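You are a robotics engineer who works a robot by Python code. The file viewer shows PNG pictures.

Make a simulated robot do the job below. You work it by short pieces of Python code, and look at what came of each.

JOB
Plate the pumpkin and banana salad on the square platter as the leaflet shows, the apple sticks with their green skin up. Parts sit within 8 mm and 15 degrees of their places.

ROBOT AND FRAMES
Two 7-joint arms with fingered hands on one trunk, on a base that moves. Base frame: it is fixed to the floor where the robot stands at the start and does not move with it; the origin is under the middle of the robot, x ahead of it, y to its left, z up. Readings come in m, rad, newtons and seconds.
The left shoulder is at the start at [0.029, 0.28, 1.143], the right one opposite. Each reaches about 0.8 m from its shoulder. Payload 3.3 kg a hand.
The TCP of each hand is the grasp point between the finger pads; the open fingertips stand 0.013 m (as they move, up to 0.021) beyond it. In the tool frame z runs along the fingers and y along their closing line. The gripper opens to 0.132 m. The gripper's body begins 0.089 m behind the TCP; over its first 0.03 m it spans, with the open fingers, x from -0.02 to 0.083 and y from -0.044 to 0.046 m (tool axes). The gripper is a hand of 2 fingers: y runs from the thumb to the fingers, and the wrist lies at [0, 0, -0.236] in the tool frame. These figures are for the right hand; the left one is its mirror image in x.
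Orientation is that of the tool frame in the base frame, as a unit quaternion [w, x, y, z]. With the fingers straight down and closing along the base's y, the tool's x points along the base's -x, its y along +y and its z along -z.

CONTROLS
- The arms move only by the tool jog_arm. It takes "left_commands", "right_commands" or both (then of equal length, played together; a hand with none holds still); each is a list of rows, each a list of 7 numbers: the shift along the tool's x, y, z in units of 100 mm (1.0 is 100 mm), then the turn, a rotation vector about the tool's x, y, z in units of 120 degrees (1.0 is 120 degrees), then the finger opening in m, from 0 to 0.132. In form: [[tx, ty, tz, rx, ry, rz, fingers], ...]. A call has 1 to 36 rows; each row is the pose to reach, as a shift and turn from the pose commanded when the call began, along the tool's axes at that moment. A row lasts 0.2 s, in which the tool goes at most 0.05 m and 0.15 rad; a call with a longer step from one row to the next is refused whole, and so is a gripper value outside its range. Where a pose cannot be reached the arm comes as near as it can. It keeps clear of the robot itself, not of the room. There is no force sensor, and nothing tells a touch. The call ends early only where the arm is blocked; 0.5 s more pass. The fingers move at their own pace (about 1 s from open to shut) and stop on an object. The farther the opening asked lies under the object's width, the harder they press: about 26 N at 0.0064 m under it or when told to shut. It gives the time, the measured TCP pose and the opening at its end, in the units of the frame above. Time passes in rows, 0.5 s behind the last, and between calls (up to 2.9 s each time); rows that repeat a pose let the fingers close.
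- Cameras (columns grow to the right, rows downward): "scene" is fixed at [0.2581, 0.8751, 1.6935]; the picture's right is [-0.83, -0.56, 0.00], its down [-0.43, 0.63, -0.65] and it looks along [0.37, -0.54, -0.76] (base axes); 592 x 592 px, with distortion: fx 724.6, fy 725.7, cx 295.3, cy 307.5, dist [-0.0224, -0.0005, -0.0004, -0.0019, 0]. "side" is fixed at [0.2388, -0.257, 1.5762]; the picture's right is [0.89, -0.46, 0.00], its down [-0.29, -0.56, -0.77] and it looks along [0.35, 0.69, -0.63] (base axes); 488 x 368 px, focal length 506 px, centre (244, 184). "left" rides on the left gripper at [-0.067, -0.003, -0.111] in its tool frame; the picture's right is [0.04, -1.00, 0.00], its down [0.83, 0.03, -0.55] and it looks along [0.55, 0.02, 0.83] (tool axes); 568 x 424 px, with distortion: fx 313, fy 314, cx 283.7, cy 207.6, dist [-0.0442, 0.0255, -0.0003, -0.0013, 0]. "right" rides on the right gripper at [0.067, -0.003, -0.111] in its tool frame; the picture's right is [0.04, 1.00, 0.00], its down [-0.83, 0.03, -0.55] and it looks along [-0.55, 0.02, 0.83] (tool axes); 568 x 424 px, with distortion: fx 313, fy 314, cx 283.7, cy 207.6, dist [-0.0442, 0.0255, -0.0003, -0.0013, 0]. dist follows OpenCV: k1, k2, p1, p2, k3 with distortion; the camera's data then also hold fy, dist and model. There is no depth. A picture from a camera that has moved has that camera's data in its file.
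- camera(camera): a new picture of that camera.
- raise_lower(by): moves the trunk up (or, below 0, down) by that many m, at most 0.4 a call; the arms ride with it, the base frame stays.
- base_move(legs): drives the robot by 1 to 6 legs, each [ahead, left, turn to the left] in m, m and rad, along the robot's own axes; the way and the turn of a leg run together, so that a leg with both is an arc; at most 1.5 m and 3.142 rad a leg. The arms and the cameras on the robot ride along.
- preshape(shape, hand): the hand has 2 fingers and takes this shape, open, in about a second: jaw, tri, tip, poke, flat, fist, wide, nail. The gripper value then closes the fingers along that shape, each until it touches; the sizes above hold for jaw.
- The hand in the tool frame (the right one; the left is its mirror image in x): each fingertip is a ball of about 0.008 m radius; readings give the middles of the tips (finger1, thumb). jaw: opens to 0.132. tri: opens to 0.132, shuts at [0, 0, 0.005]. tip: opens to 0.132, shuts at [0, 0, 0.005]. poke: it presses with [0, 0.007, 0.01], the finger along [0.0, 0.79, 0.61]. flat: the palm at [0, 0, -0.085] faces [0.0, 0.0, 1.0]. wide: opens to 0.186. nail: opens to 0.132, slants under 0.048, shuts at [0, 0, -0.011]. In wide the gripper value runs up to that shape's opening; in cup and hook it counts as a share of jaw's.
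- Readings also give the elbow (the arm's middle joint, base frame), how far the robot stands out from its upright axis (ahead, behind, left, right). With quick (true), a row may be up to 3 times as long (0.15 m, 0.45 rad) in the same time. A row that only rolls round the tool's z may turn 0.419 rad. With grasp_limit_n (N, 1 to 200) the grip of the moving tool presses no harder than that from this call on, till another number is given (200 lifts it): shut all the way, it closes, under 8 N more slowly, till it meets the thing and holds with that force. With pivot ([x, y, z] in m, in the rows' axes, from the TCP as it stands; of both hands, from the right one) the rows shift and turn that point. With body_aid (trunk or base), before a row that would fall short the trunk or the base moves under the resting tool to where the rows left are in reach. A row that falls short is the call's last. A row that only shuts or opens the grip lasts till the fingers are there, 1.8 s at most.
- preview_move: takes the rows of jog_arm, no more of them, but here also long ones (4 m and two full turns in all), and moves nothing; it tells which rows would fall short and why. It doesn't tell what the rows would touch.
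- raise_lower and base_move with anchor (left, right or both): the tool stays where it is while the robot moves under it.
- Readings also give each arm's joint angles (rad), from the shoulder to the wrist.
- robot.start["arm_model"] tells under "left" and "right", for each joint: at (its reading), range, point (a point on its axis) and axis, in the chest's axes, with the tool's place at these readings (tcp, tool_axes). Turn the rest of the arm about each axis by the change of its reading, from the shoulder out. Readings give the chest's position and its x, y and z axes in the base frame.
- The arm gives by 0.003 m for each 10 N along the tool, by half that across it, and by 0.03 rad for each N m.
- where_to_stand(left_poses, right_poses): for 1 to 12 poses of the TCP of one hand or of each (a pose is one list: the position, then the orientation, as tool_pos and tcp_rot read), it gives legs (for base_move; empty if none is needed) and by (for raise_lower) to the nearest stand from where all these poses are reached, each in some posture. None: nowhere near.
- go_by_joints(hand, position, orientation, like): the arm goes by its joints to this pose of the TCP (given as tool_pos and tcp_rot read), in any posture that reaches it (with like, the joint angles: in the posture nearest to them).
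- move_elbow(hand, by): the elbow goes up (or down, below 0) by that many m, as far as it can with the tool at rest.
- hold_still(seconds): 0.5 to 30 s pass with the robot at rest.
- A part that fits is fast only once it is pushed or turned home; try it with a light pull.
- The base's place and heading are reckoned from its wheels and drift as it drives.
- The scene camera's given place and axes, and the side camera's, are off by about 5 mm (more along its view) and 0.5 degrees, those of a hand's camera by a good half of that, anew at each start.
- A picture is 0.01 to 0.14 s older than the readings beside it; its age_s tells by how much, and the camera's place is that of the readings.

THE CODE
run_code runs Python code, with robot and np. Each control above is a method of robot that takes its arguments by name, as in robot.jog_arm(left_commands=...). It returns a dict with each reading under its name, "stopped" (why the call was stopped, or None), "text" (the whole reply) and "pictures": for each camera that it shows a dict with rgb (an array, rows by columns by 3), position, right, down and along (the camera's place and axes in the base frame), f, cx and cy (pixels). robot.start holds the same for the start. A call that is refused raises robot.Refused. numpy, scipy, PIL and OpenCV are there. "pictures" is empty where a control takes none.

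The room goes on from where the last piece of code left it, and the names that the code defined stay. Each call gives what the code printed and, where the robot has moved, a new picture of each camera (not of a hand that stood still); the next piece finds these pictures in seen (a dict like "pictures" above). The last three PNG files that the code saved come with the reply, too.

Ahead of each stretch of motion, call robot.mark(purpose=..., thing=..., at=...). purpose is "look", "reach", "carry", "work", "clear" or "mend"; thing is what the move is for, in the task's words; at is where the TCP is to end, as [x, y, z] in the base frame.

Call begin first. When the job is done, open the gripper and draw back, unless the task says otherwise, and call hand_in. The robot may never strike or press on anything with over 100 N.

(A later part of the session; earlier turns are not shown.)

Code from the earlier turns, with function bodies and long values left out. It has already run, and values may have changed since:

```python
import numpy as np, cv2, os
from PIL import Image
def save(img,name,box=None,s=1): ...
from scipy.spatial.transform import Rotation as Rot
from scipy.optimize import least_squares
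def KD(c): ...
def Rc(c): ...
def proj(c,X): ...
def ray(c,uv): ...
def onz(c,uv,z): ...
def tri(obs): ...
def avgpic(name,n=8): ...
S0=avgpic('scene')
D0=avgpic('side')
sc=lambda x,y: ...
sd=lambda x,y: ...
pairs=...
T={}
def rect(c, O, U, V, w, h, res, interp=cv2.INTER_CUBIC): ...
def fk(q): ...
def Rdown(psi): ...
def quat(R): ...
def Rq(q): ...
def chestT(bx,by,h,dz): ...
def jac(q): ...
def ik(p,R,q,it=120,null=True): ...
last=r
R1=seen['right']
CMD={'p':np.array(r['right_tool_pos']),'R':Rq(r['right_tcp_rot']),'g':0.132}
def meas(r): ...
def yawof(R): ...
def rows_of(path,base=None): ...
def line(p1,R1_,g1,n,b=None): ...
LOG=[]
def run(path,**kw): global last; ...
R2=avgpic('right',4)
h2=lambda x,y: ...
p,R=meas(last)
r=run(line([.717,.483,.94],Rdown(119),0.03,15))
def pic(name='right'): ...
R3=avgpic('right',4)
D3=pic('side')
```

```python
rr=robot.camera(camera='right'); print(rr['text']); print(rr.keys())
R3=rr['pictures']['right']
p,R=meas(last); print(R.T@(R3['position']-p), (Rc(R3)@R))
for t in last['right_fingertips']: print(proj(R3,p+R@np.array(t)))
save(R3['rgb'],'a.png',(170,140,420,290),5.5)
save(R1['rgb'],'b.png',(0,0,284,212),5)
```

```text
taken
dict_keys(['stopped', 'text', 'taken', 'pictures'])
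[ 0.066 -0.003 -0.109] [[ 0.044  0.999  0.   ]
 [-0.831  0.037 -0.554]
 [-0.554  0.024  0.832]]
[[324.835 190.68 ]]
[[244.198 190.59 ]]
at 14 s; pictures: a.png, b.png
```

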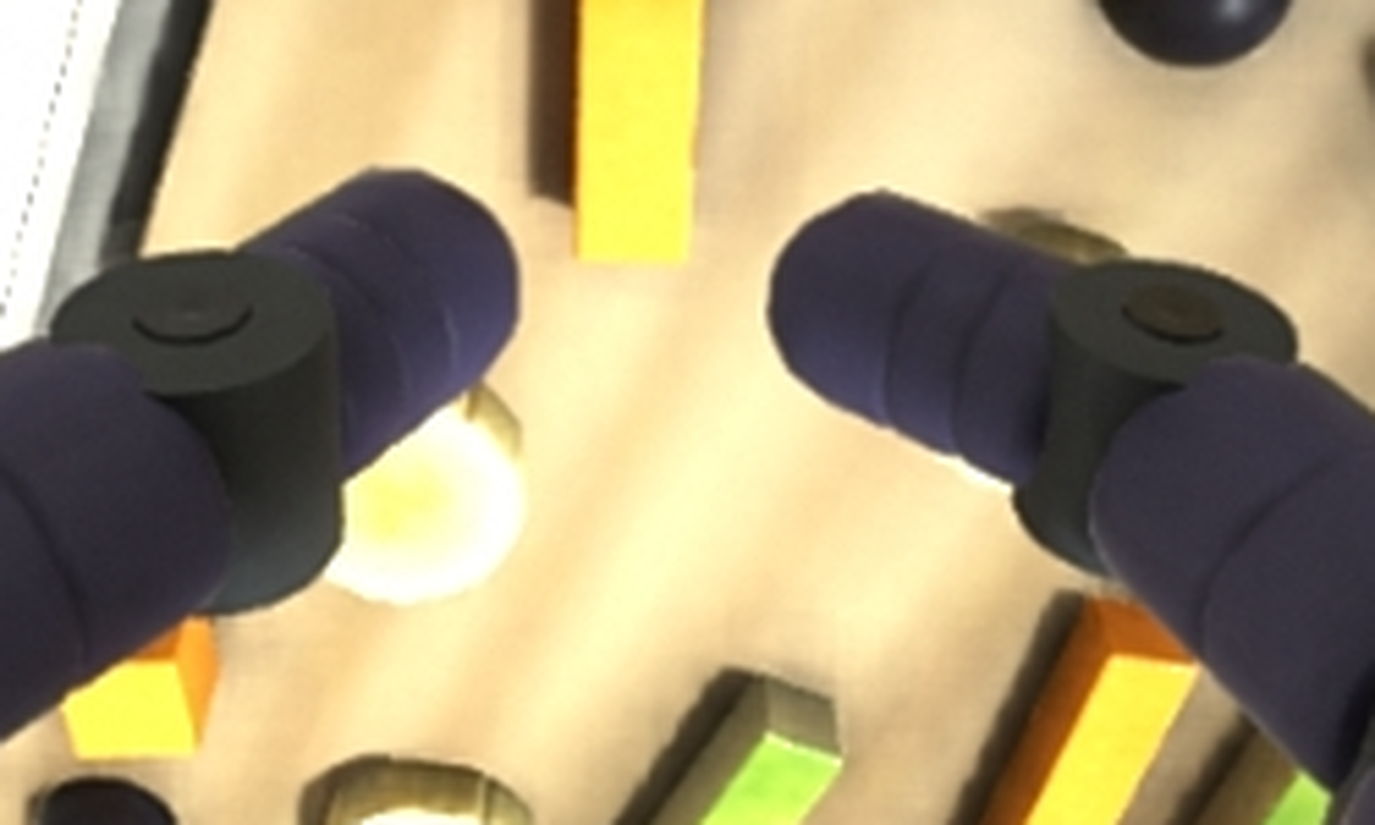

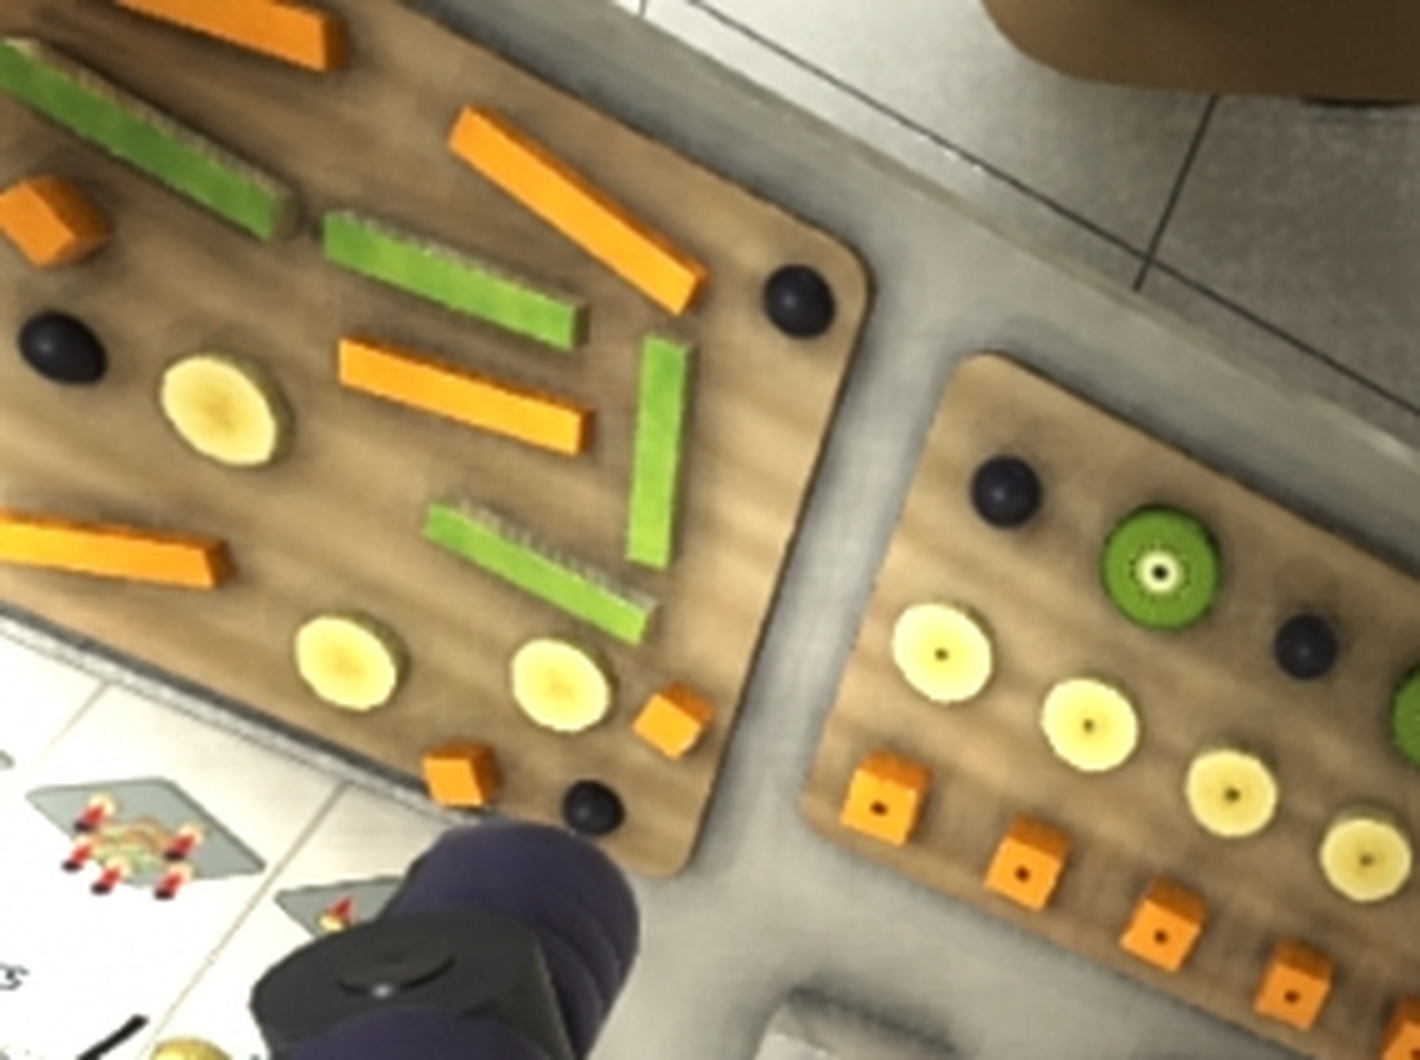

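```python
from scipy.ndimage import map_coordinates, gaussian_filter
def adj(c,d):
    # d: 3 shift (cam axes, m), 3 rot (cam axes)
    c2=dict(c); R=Rc(c); c2['position']=c['position']+R.T@d[:3]
    R2_=Rot.from_rotvec(d[3:6]).as_matrix().T@R
    c2['right'],c2['down'],c2['along']=R2_; return c2
h5=lambda x,y:np.array([x/5-.5,y/5-.5])
obs={'S':{k:v[0] for k,v in pairs.items() if k[0] in 'gbc'},'D':{k:v[1] for k,v in pairs.items() if k[0] in 'gbc'},
'R1':{k:h5(*v) for k,v in dict(b3=(219,411),b4=(346,663),b5=(560,685),c3=(452,783),c4=(668,728),c1=(35,228),g_mid=(62,348),g_farL=(593,808),g_nearL=(798,301)).items()},
'R2':{k:h2(*v) for k,v in dict(b1=(363,241),b2=(470,91),b3=(631,344),b4=(646,510),b5=(794,537),c1=(560,210),c3=(695,588),c4=(866,566),g_farR=(312,361),g_mid=(521,288),g_farL=(767,605),g_nearL=(1081,307)).items()},
'R3':{k:h2(*v) for k,v in dict(b2=(1312,253),b5=(619,747),c1=(1133,421),c4=(601,833),g_mid=(969,335),g_farL=(473,733),g_nearL=(954,893)).items()}}
cams={'S':S0,'D':D0,'R1':R1,'R2':R2,'R3':R3}
names=list(obs['S'])
def f(x):
    C={'S':adj(S0,x[0:6]),'D':adj(D0,x[6:12])}
    for k in('R1','R2','R3'): C[k]=adj(cams[k],x[12:18])
    X={n:np.r_[x[21+2*i:23+2*i],x[18+'gbc'.index(n[0])]] for i,n in enumerate(names)}
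    res=[(proj(C[k],X[n])[0]-uv)/.6 for k in obs for n,uv in obs[k].items()]
    return np.r_[np.concatenate(res),x[0:3]/.015,x[3:6]/.015,x[6:9]/.015,x[9:12]/.015,x[12:15]/.003,x[15:18]/.005]
x0=np.r_[np.zeros(18),.87,.877,.883,np.concatenate([T[n][:2] for n in names])]
s=least_squares(f,x0,x_scale=.001); xb=s.x; print(xb[:18]*1e3,xb[18:21]*1e3,np.sqrt(np.mean(s.fun**2)))
print({n:xb[21+2*i:23+2*i].round(4).tolist() for i,n in enumerate(names)})
print(np.sqrt(np.diag(np.linalg.inv(s.jac.T@s.jac)))[12:23]*1e3)
```

```text
[ 1.862 -2.448  3.063 -3.03  10.849  1.672 -9.483  2.969 -5.197 -4.934 11.49  13.639  0.881  3.197  2.167  6.682 -4.171  1.517] [869.622 876.188 882.413] 0.592399177204029
{'g_farR': [0.7491, 0.4035], 'g_mid': [0.6621, 0.4541], 'g_nearR': [0.5701, 0.3671], 'g_farL': [0.7134, 0.6462], 'g_nearL': [0.5106, 0.6341], 'b1': [0.685, 0.3966], 'b2': [0.6128, 0.3993], 'b3': [0.6474, 0.5015], 'b4': [0.707, 0.5584], 'b5': [0.6706, 0.6207], 'c1': [0.6214, 0.448], 'c2': [0.5572, 0.4024], 'c3': [0.7233, 0.6039], 'c4': [0.6578, 0.6574]}
[0.534 1.71  2.439 2.252 1.69  1.467 3.036 3.021 3.021 0.7   0.609]
at 14 s; pictures: none, as the robot has not moved
```

```python
CC={'S':adj(S0,xb[0:6]),'D':adj(D0,xb[6:12])}
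for k in('R1','R2','R3'): CC[k]=adj(cams[k],xb[12:18])
# initial sticks from rectified scene picture (old frame), mapped through the corrected scene camera
def remap_old(col,row,z): 
    uv=proj(S0,[.84-row*.0005,.72-col*.0005,.88]); return onz(CC['S'],uv,z)[0]
st=dict(P1=((397,263),(525,192)),P2=((228,496),(366,449)),P3=((206,612),(351,616)),P4=((420,610),(558,561)),A1=((146,398),(291,385)),A2=((166,443),(205,580)),A3=((254,552),(395,513)),A4=((421,502),(566,490)))
OBJ={}
for k,(a,b) in st.items():
    A=remap_old(*a,.878);B=remap_old(*b,.878); d=A-B
    OBJ[k]=np.array([*((A+B)/2)[:2],np.degrees(np.arctan2(d[1],d[0]))])
for i,n in enumerate(names): OBJ[n]=np.r_[xb[21+2*i:23+2*i],0]
OBJ['c1'][2]=-25;OBJ['c2'][2]=-5;OBJ['c3'][2]=30;OBJ['c4'][2]=-5
def rot2(a): a=np.radians(a); return np.array([[np.cos(a),-np.sin(a)],[np.sin(a),np.cos(a)]])
def rect_pts(x,y,a,L,W,z,nl=10,nw=3):
    P=[];N=[]
    for s in(-1,1):
        for t in np.linspace(-.42,.42,nl): P.append([t*L,s*W/2]);N.append([0,s])
        for t in np.linspace(-.28,.28,nw): P.append([s*L/2,t*W]);N.append([s,0])
    P=np.array(P)@rot2(a).T+[x,y]; N=np.array(N)@rot2(a).T
    return np.c_[P,np.full(len(P),z)],np.c_[-N[:,1],N[:,0],np.zeros(len(P))]
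def circ_pts(x,y,r,z,n=24):
    t=np.arange(n)*2*np.pi/n
    return np.c_[x+r*np.cos(t),y+r*np.sin(t),np.full(n,z)],np.c_[-np.sin(t),np.cos(t),np.zeros(n)]
def draw(c,polys,name,box=None,s=3,col=(255,0,0)):
    im=Image.fromarray(c['rgb']); box=box or (0,0,im.width,im.height); im=im.crop(box); im=np.array(im.resize((int(im.width*s),int(im.height*s)),Image.LANCZOS))
    for P in polys:
        uv=(proj(c,P)-box[:2]+.5)*s
        for u in uv:
            if np.all(np.abs(u)<5000): cv2.circle(im,(int(u[0]),int(u[1])),1,col,-1)
    Image.fromarray(im).save(name)
SZ=dict(L=.072,W=.012,zs=.878,rb=.016,zb=.876,wc=.016,zc=.882)
def model(n,o,SZ):
    if n[0] in 'PA': return rect_pts(*o,SZ['L'],SZ['W'],SZ['zs'])
    if n[0]=='c': return rect_pts(*o,SZ['wc'],SZ['wc'],SZ['zc'],3,3)
    if n[0]=='b': return circ_pts(o[0],o[1],SZ['rb'],SZ['zb'])
polys=[model(n,o,SZ)[0] for n,o in OBJ.items() if n[0]!='g']
draw(CC['R2'],polys,'a.png',(100,0,460,280),4);draw(CC['R3'],polys,'b.png',None,2.5);draw(CC['S'],polys,'c.png',(50,310,350,580),4.5)
```

```text
at 14 s; pictures: a.png, b.png, c.png
```

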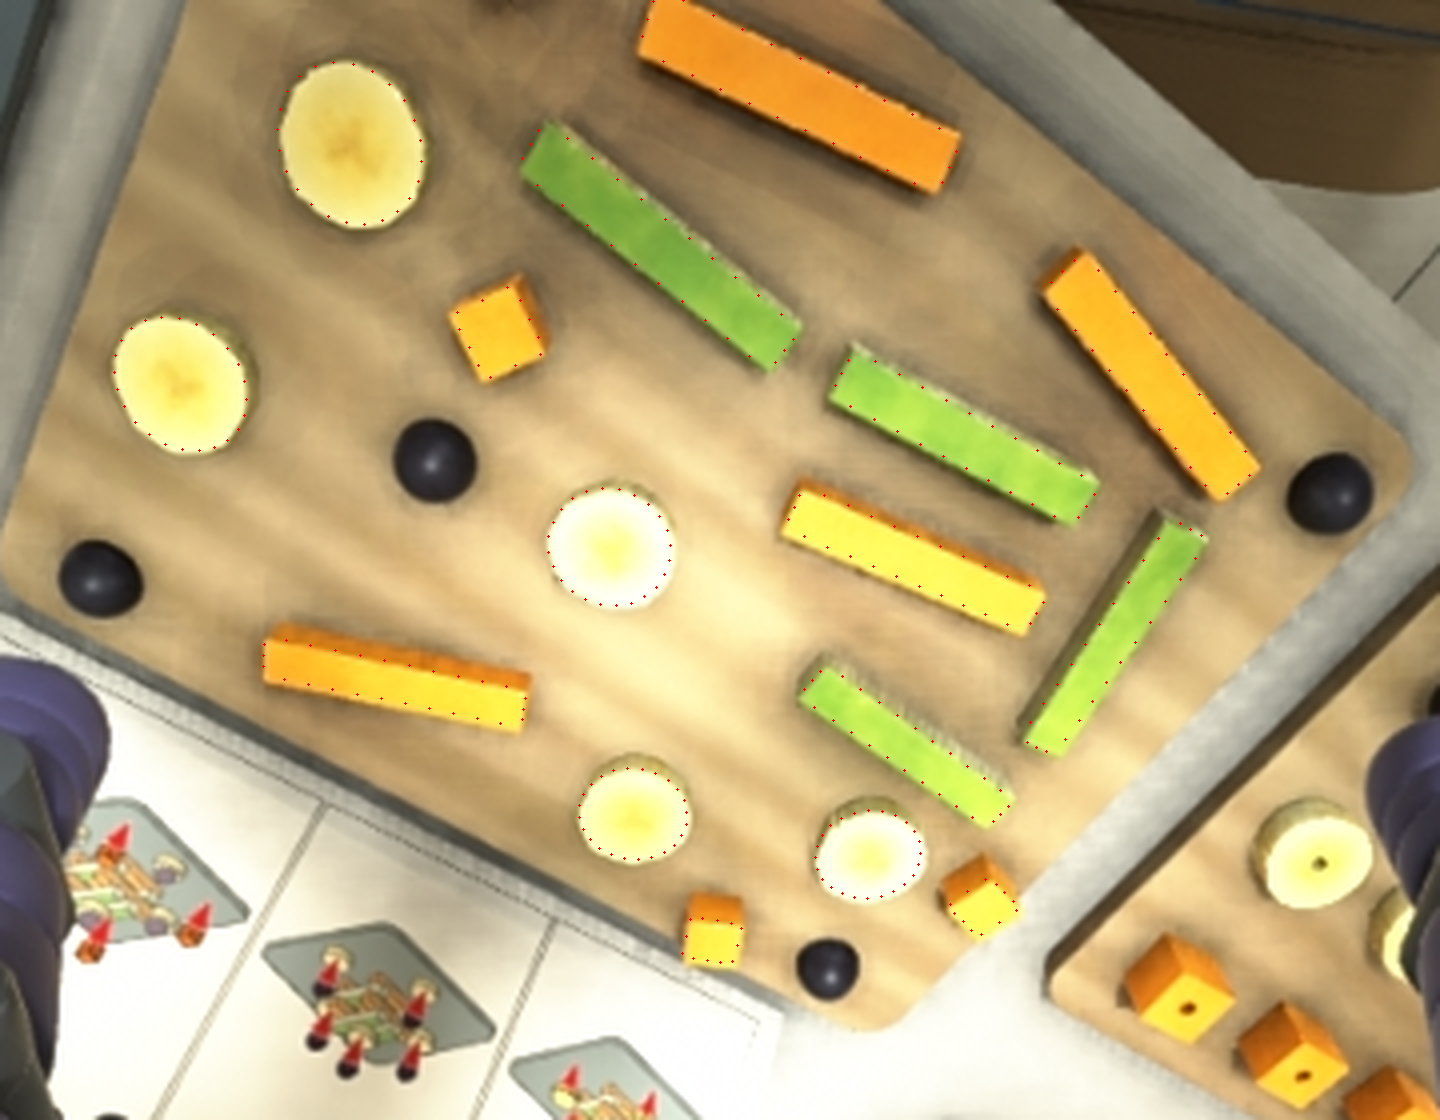

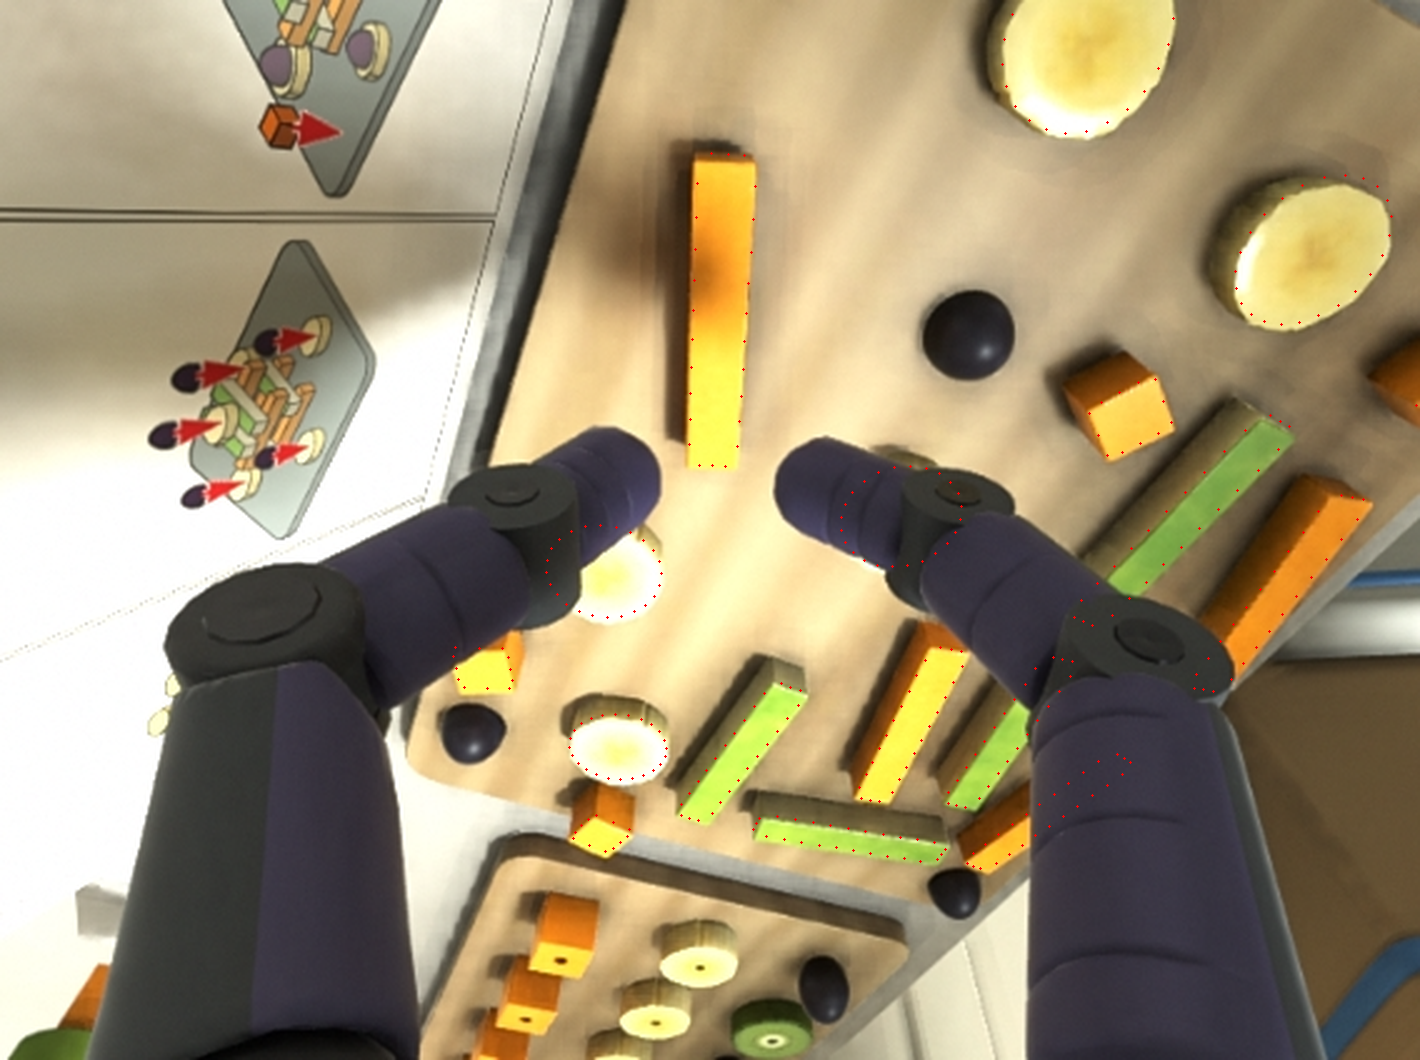

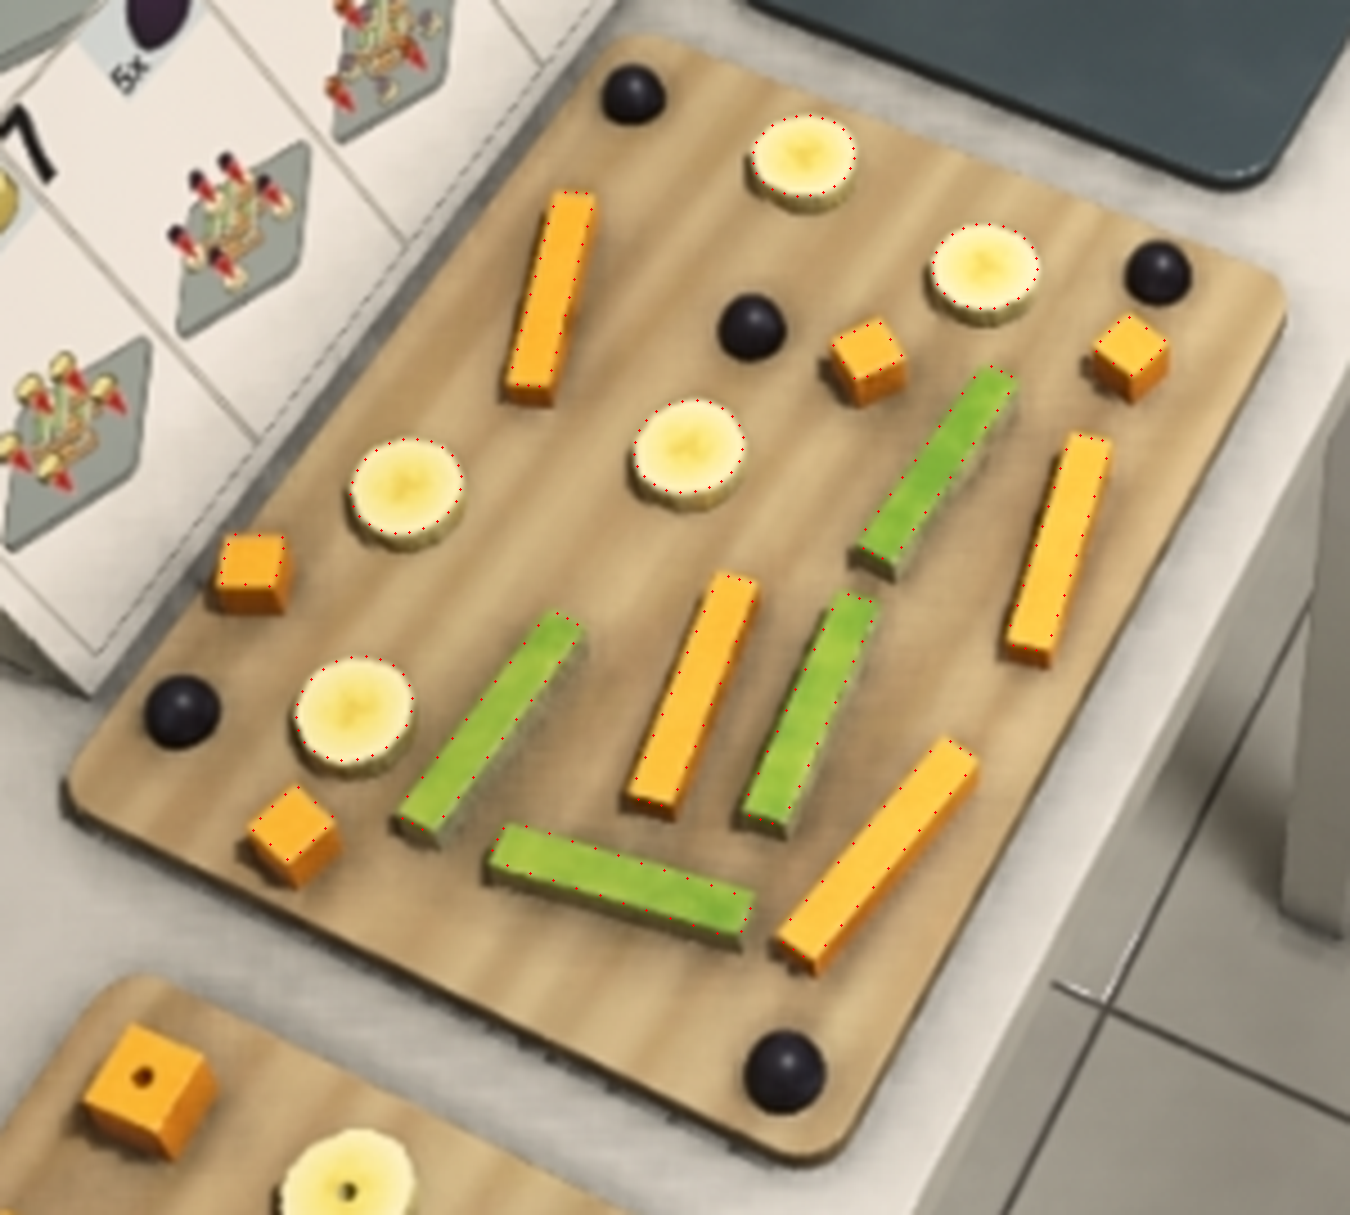

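```python
def prep(c):
    if 'lab' not in c:
        lab=cv2.cvtColor(c['rgb'],cv2.COLOR_RGB2LAB).astype(float); lab[...,1:]*=1.5
        c['lab']=gaussian_filter(lab,(.6,.6,0))
    return c['lab']
def edges(c,P,Tn,rad=2.5,thr=5,dark=45):
    lab=prep(c); uv=proj(c,P); t=proj(c,P+Tn*1e-4)-uv; t/=np.linalg.norm(t,axis=1)[:,None]; n=np.c_[t[:,1],-t[:,0]]
    s=np.arange(-rad-.5,rad+.51,.25); Q=uv[:,None]+n[:,None]*s[None,:,None]
    Hh,Ww=lab.shape[:2]; ok=(Q[...,0].min(1)>1)&(Q[...,0].max(1)<Ww-2)&(Q[...,1].min(1)>1)&(Q[...,1].max(1)<Hh-2)&((P-c['position'])@c['along']>.02)
    v=np.stack([sum(map_coordinates(lab[...,k],[Q[...,1]+o*t[:,1:2],Q[...,0]+o*t[:,0:1]],order=1,mode='nearest') for o in(-.7,0,.7))/3 for k in range(3)],-1)
    g=np.linalg.norm(v[:,4:]-v[:,:-4],axis=-1); s2=s[2:-2]; i=g.argmax(1); ok&=(i>0)&(i<g.shape[1]-1)&(g.max(1)>thr)
    if dark: ok&=(v[...,0].min(1)>dark)&(v[...,2].min(1)>128*1.5)
    i=np.clip(i,1,g.shape[1]-2); k=np.arange(len(i)); a,b,d=g[k,i-1],g[k,i],g[k,i+1]
    off=s2[i]+.25*np.clip(.5*(a-d)/(a-2*b+d-1e-9),-1,1)
    return ok,uv+n*off[:,None],n
def plat_pts(x,y,a,Wd,z):
    P=[];N=[]
    for k in range(4):
        for t in np.linspace(-.38,.38,14): P.append(rot2(90*k)@[Wd/2,t*Wd]); N.append(rot2(90*k)@[0,1.])
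    P=np.array(P)@rot2(a).T+[x,y]; N=np.array(N)@rot2(a).T
    return np.c_[P,np.full(len(P),z)],np.c_[N,np.zeros(len(P))]
def plat_sil(c,x,y,a,Wd,z,th):
    P,Tn=plat_pts(x,y,a,Wd,z); out=np.c_[Tn[:,1],-Tn[:,0],Tn[:,2]]
    facing=((c['position']-P)*out).sum(1)>0
    P[facing,2]-=th; return P,Tn
pl=np.array([.68,.23,8.,.2,.861,.006])
print(onz(CC['S'],[sc(730,48),sc(1092,170),sc(925,460),sc(545,305)],.861))
print(onz(CC['D'],[sd(912,438),sd(1285,725),sd(895,1000),sd(538,645)],.861))
pl[:2]=onz(CC['S'],[sc(730,48),sc(1092,170),sc(925,460),sc(545,305)],.861).mean(0)[:2]
onames=[n for n in OBJ if n[0]!='g']; szk=list(SZ)
Rtool={'R1':LOG[0][0] and meas(LOG[0][0])}
tipobs=[(R2,meas(LOG[0][0]),[[0.0003,0.0736,0.0049],[-0.0003,-0.0743,0.0051]],[h2(1158,498),h2(265,462)]),
        (R3,meas(LOG[1][0]),[[0.0005,0.0183,0.003],[-0.0004,-0.0181,0.0021]],[np.array([330.4,195.]),np.array([242.6,192.])])]
hk=['R1','R2','R3']
def unpack(x):
    C={'S':adj(S0,x[0:6]),'D':adj(D0,x[6:12])}
    for j,k in enumerate(hk): C[k]=adj(cams[k],x[12:18]+x[18+6*j:24+6*j])
    o=18+6*len(hk); sz=dict(zip(szk,x[o:o+7])); p=x[o+7:o+13]; ob={n:x[o+13+3*i:o+16+3*i] for i,n in enumerate(onames)}
    return C,sz,p,ob
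for c in cams.values(): prep(c)
x=np.r_[xb[:18],np.zeros(6*len(hk)),[SZ[k] for k in szk],pl,np.concatenate([OBJ[n] for n in onames])]
scale=np.r_[np.full(18+6*len(hk)+7,.001),.001,.001,.3,.001,.001,.001,np.tile([.001,.001,1],len(onames))]
def allpts(c,sz,p,ob):
    M=[model(n,ob[n],sz) for n in onames]+[plat_sil(c,*p)]
    return np.vstack([m[0] for m in M]),np.vstack([m[1] for m in M])
for it,rad in enumerate([4,2.5,2,1.5]):
    C,sz,p,ob=unpack(x); E={}
    for k,c in C.items():
        P,Tn=allpts(c,sz,p,ob); e1=edges(c,P[:-56],Tn[:-56],min(rad,2 if k in'SD' else 3)); e2=edges(c,P[-56:],Tn[-56:],rad*1.5,8,0)
        if k in('R1','R3'): e2[0][:]=False
        E[k]=[np.concatenate([a,b]) for a,b in zip(e1,e2)]
    def f(x):
        C,sz,p,ob=unpack(x); res=[]
        for k,c in C.items():
            P,_=allpts(c,sz,p,ob); ok,uv,n=E[k]; res.append(((proj(c,P[ok])-uv[ok])*n[ok]).sum(1)/.6)
        for c,(tp,tR),tips,uvs in tipobs:
            res.append((proj(adj(c,x[12:18]),tp+np.array(tips)@tR.T)-uvs).ravel()/1.5)
        pri=np.r_[x[0:12]/.015,x[12:15]/.003,x[15:18]/.005,(x[18:18+6*len(hk)].reshape(-1,6)/[.0005,.0005,.0005,.002,.002,.002]).ravel(),[ob[n][2]/10 for n in onames if n[0]=='b'],(p[5]-.006)/.002]
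        return np.r_[np.concatenate(res),pri]
    s=least_squares(f,x,x_scale=scale,loss='soft_l1',max_nfev=12); x=s.x
C,SZ,pl,ob=unpack(x); OBJ.update({k:v.copy() for k,v in ob.items()}); CC=C; MOUNT=x[12:18].copy(); XF=x.copy()
print(x[:18]*1e3,(x[18:36]*1e3).reshape(-1,6),np.median(np.abs(s.fun)),sep='\n'); print({k:round(v*1e3,1) for k,v in SZ.items()}); print(pl*[1e3,1e3,1,1e3,1e3,1e3])
for n in onames: print(n,OBJ[n]*[1e3,1e3,1])
print(np.sqrt(np.diag(np.linalg.inv(s.jac.T@s.jac)))[[12,13,14,15,16,17,38,43,44,47,48]]*1e3)
for c,(tp,tR),tips,uvs in tipobs: print(proj(adj(c,MOUNT),tp+np.array(tips)@tR.T)-uvs)
draw(CC['S'],[plat_sil(CC['S'],*pl)[0],plat_pts(*pl[:5])[0]],'a.png',(200,210,400,370),6);draw(CC['D'],[plat_sil(CC['D'],*pl)[0],plat_pts(*pl[:5])[0]],'b.png',(250,195,415,330),7)
```

```text
[[0.791 0.149 0.861]
 [0.591 0.12  0.861]
 [0.563 0.32  0.861]
 [0.761 0.344 0.861]]
[[0.761 0.348 0.861]
 [0.789 0.152 0.861]
 [0.591 0.122 0.861]
 [0.565 0.32  0.861]]
[ 9.235 -1.671  6.291 -3.46   2.782 -0.876 -5.859  7.978 -3.756 -3.445  9.044  9.573 -0.697  0.23   5.051  8.877 -1.242 -3.855]
[[ 0.113 -0.107 -0.099  0.629  0.952 -0.072]
 [ 0.03   0.417  0.58  -0.708 -0.482 -0.651]
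 [ 0.361 -0.11  -0.242  0.584  0.67   0.752]]
0.2251969745820262
{'L': np.float64(71.8), 'W': np.float64(13.0), 'zs': np.float64(874.2), 'rb': np.float64(16.3), 'zb': np.float64(872.1), 'wc': np.float64(17.0), 'zc': np.float64(878.2)}
[678.227 234.451   7.956 199.494 857.687   6.73 ]
P1 [717.701 481.161 119.271]
P2 [596.353 561.831 109.06 ]
P3 [524.832 571.436  88.221]
P4 [539.023 465.707 109.93 ]
A1 [635.787 601.166  95.379]
A2 [575.944 617.819  18.035]
A3 [565.464 547.985 105.961]
A4 [582.917 464.309  94.78 ]
b1 [686.124 395.791  -0.   ]
b2 [613.791 398.774  -0.   ]
b3 [647.605 501.115   0.   ]
b4 [707.305 558.335  -0.   ]
b5 [670.221 620.645   0.   ]
c1 [622.499 446.543 -25.721]
c2 [558.387 400.728  -8.933]
c3 [723.735 604.291  34.718]
c4 [657.682 657.492  -6.799]
[0.61  0.449 1.03  1.668 2.029 2.508 1.035 1.174 1.043 1.242 1.159]
[[-2.39   0.001]
 [-0.613  1.718]]
[[ 1.992 -2.457]
 [-1.562 -0.197]]
at 14 s; pictures: a.png, b.png
```

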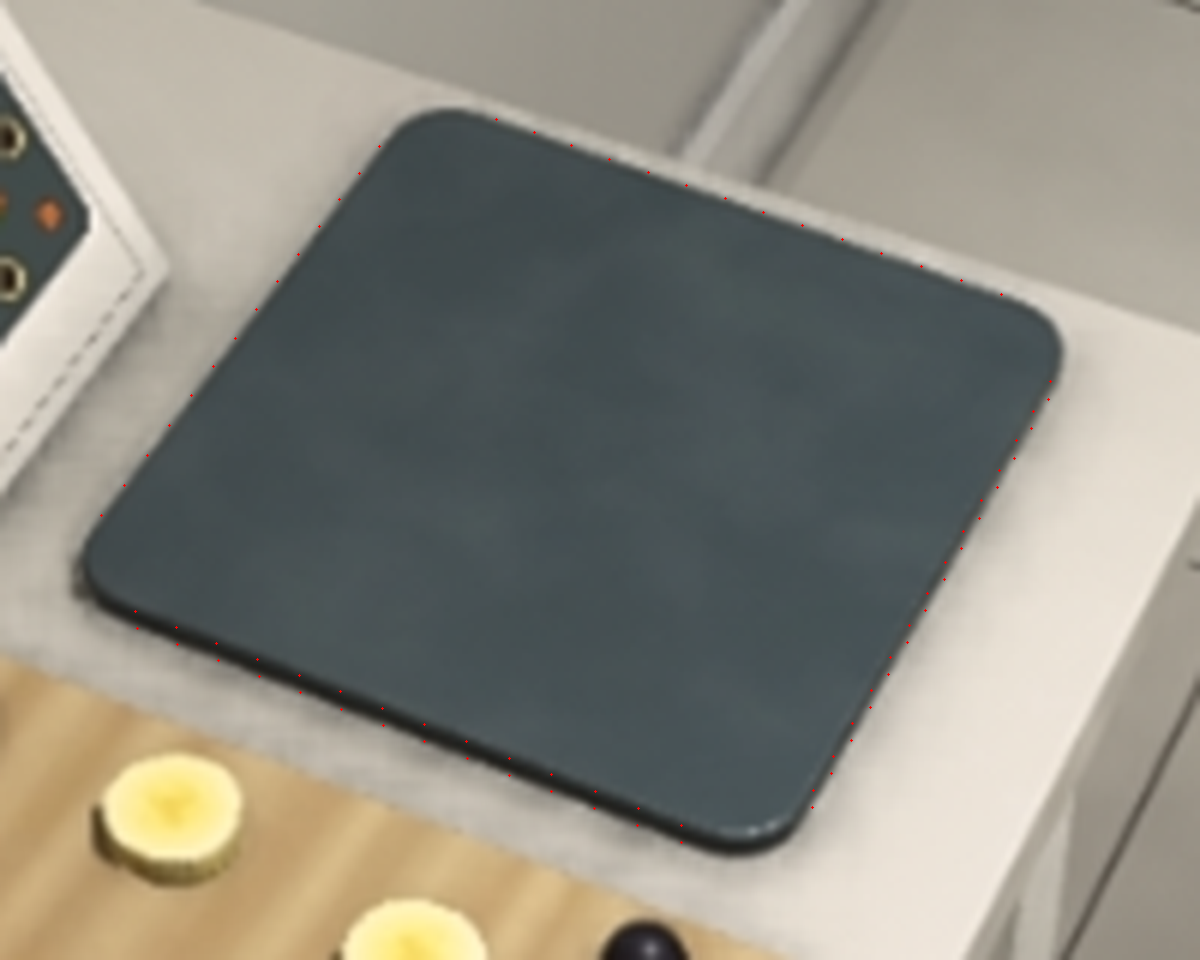

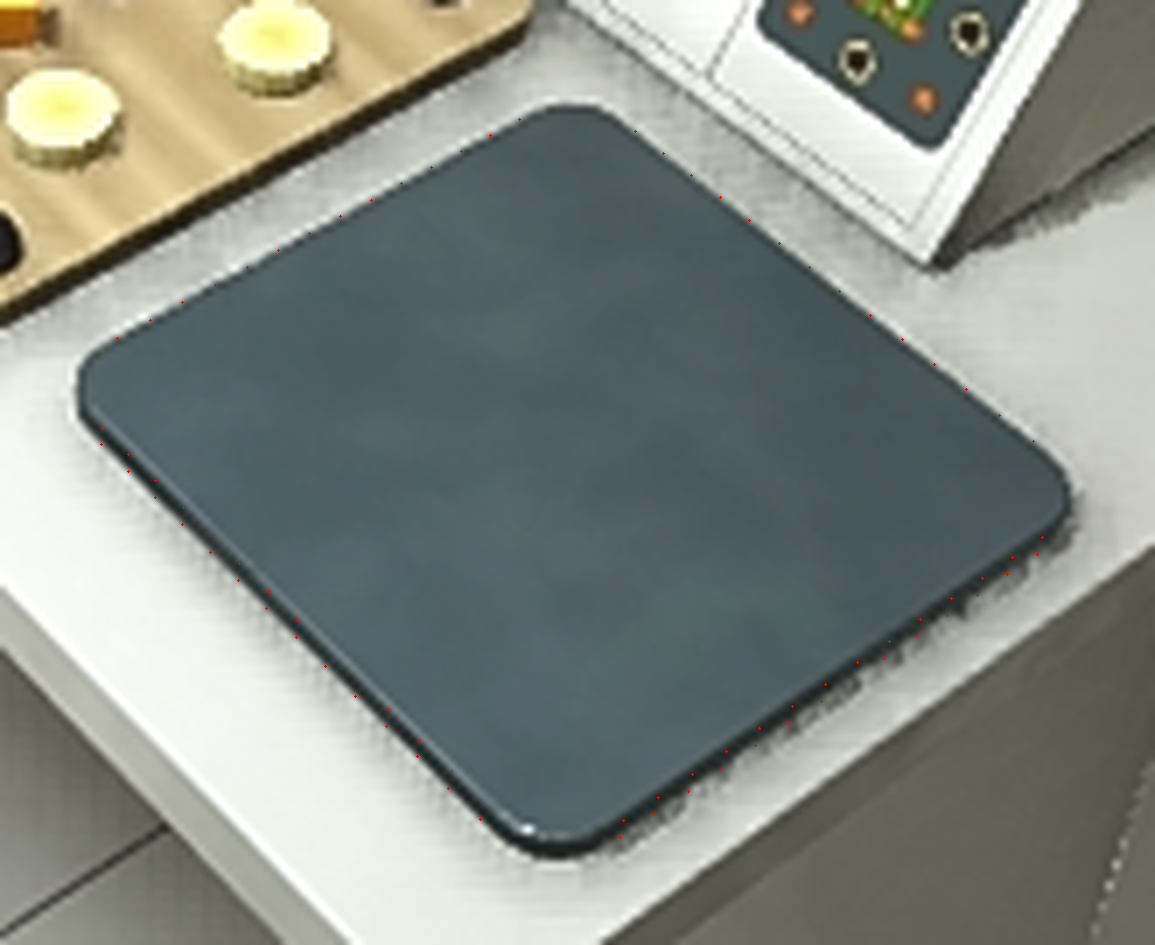

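```python
ZB=0.8612; ZP=0.8577
def hp(c): 
    c=adj(c,MOUNT); c.pop('lab',None); return c
BIAS=np.array([.0006,.0005,.0005])
tgt=np.array([*OBJ['P1'][:2],.8748])
robot.mark(purpose="reach",thing="pumpkin stick",at=tgt.tolist())
r=run(line(tgt-BIAS,Rdown(OBJ['P1'][2]+.3),0.03,5))
c=hp(pic()); R4=c; draw(c,[model('P1',OBJ['P1'],SZ)[0],rect_pts(*OBJ['P1'],.072,.013,ZB)[0]],'a.png',(140,60,430,300),4.5)
```

```text
t 14.9 stopped None pos [0.7159, 0.4814, 0.8753] err mm [-1.2  0.7  1. ] rot err deg [-0.04  0.16 -0.24] gap 0.0308 tips [[0.0003, 0.0218, 0.0054], [0.0006, -0.0233, 0.0036]]
   q [1.461, 0.792, -2.136, 1.503, -0.92, -0.037, -0.756] elbow [0.6541, 0.3311, 1.3046] chest [0.1945, 0.5856, 1.3453]
at 15 s; pictures: scene, right, side, a.png
```

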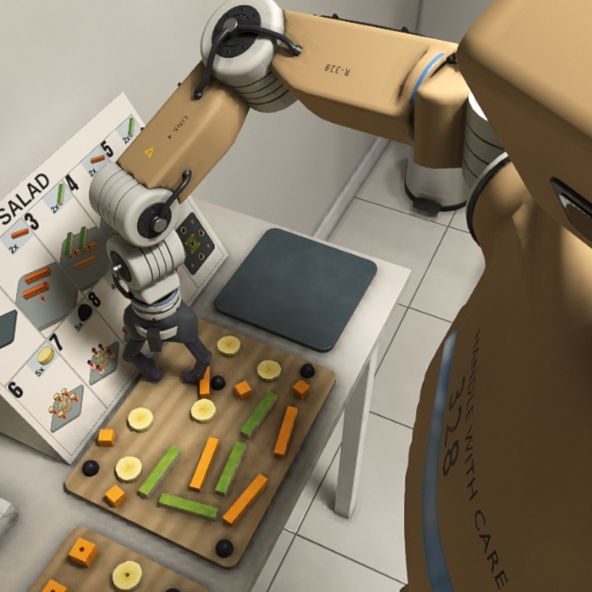

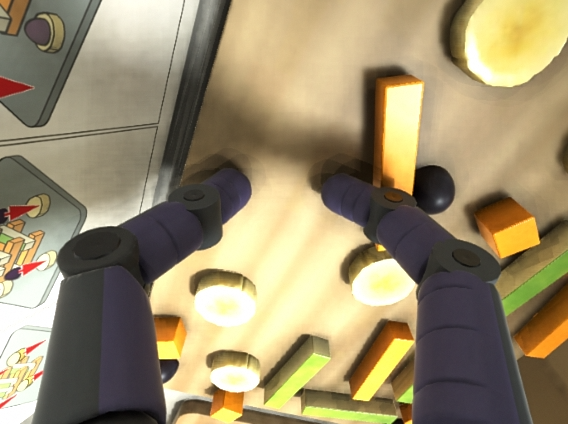

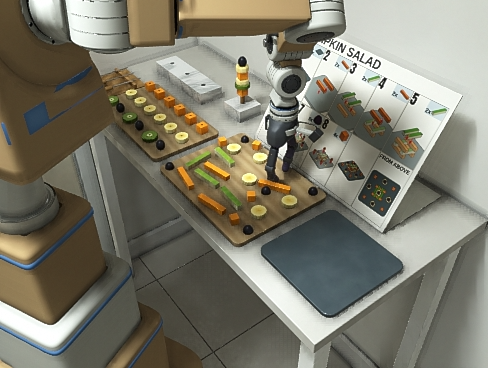

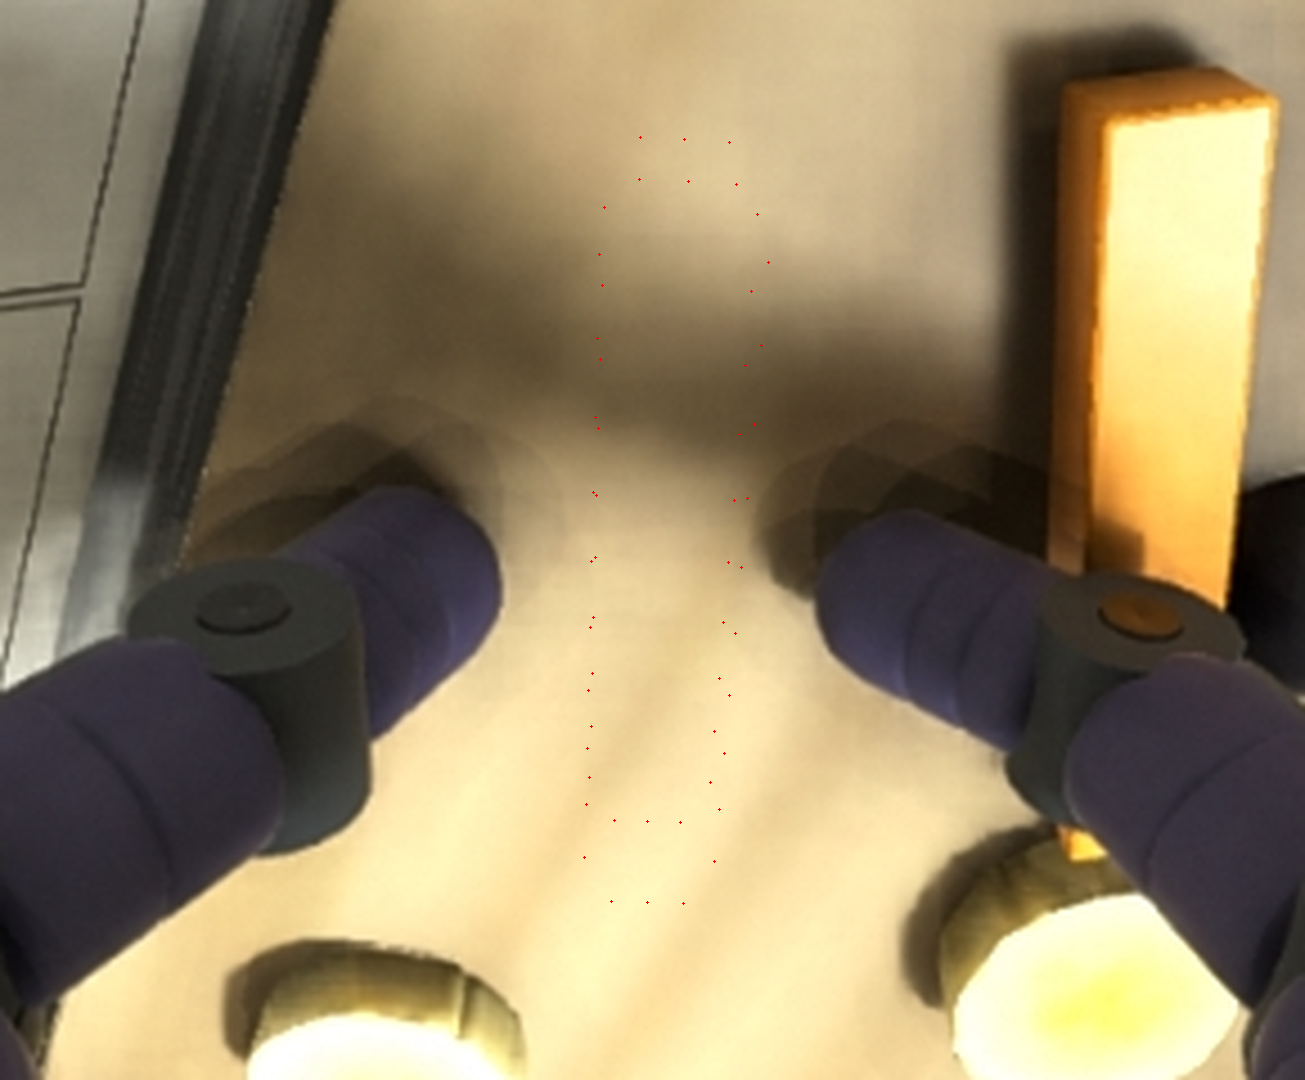

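```python
def fx(c,k):  # fixed camera picture with calibrated pose
    d=dict(CC[k]); d.pop('lab',None); d['rgb']=c['rgb']; return d
S4=fx(seen['scene'],'S'); D4=fx(seen['side'],'D')
def fitobj(n,o,views,sz=None,rads=(5,3,2),fn=None,dark=45):
    sz=sz or SZ; o=np.array(o,float); fn=fn or (lambda o:model(n,o,sz)); o0=o.copy()
    for rad in rads:
        E=[edges(c,*fn(o),rad*k,5,dark) for c,k in views]
        def f(v):
            P,_=fn(v); return np.r_[np.concatenate([((proj(c,P[ok])-uv[ok])*nn[ok]).sum(1) for (c,k),(ok,uv,nn) in zip(views,E)]),(v-o0)/np.r_[.02,.02,30,.01][:len(v)]]
        s=least_squares(f,o,x_scale=np.r_[.001,.001,1,.001][:len(o)],loss='soft_l1',f_scale=.5); o=s.x
    return o,[int(e[0].sum()) for e in E],np.median(np.abs(s.fun))
a=onz(R4,[[140+1104/4.5,60+123/4.5],[140+1270/4.5,60+105/4.5],[140+1070/4.5,60+857/4.5]],SZ['zs']); print(a)
e=(a[0]+a[1])/2; u=np.array([np.cos(np.radians(115)),np.sin(np.radians(115))])
o,n_,m=fitobj('P1',[*(e[:2]+u*.036),115],[(R4,2),(S4,.6),(D4,.6)]); print(o,n_,m)
draw(R4,[model('P1',o,SZ)[0],model('b3',OBJ['b3'],SZ)[0]],'a.png',(300,40,568,330),4)
draw(S4,[model('P1',o,SZ)[0],model('b3',OBJ['b3'],SZ)[0]],'b.png',(130,320,280,440),8)
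draw(D4,[model('P1',o,SZ)[0],model('b3',OBJ['b3'],SZ)[0]],'c.png',(220,150,330,230),10)
```

```text
[[0.711 0.43  0.874]
 [0.702 0.423 0.874]
 [0.667 0.485 0.874]]
[  0.685   0.455 126.569] [14, 3, 20] 0.33012971501473654
at 15 s; pictures: a.png, b.png, c.png
```

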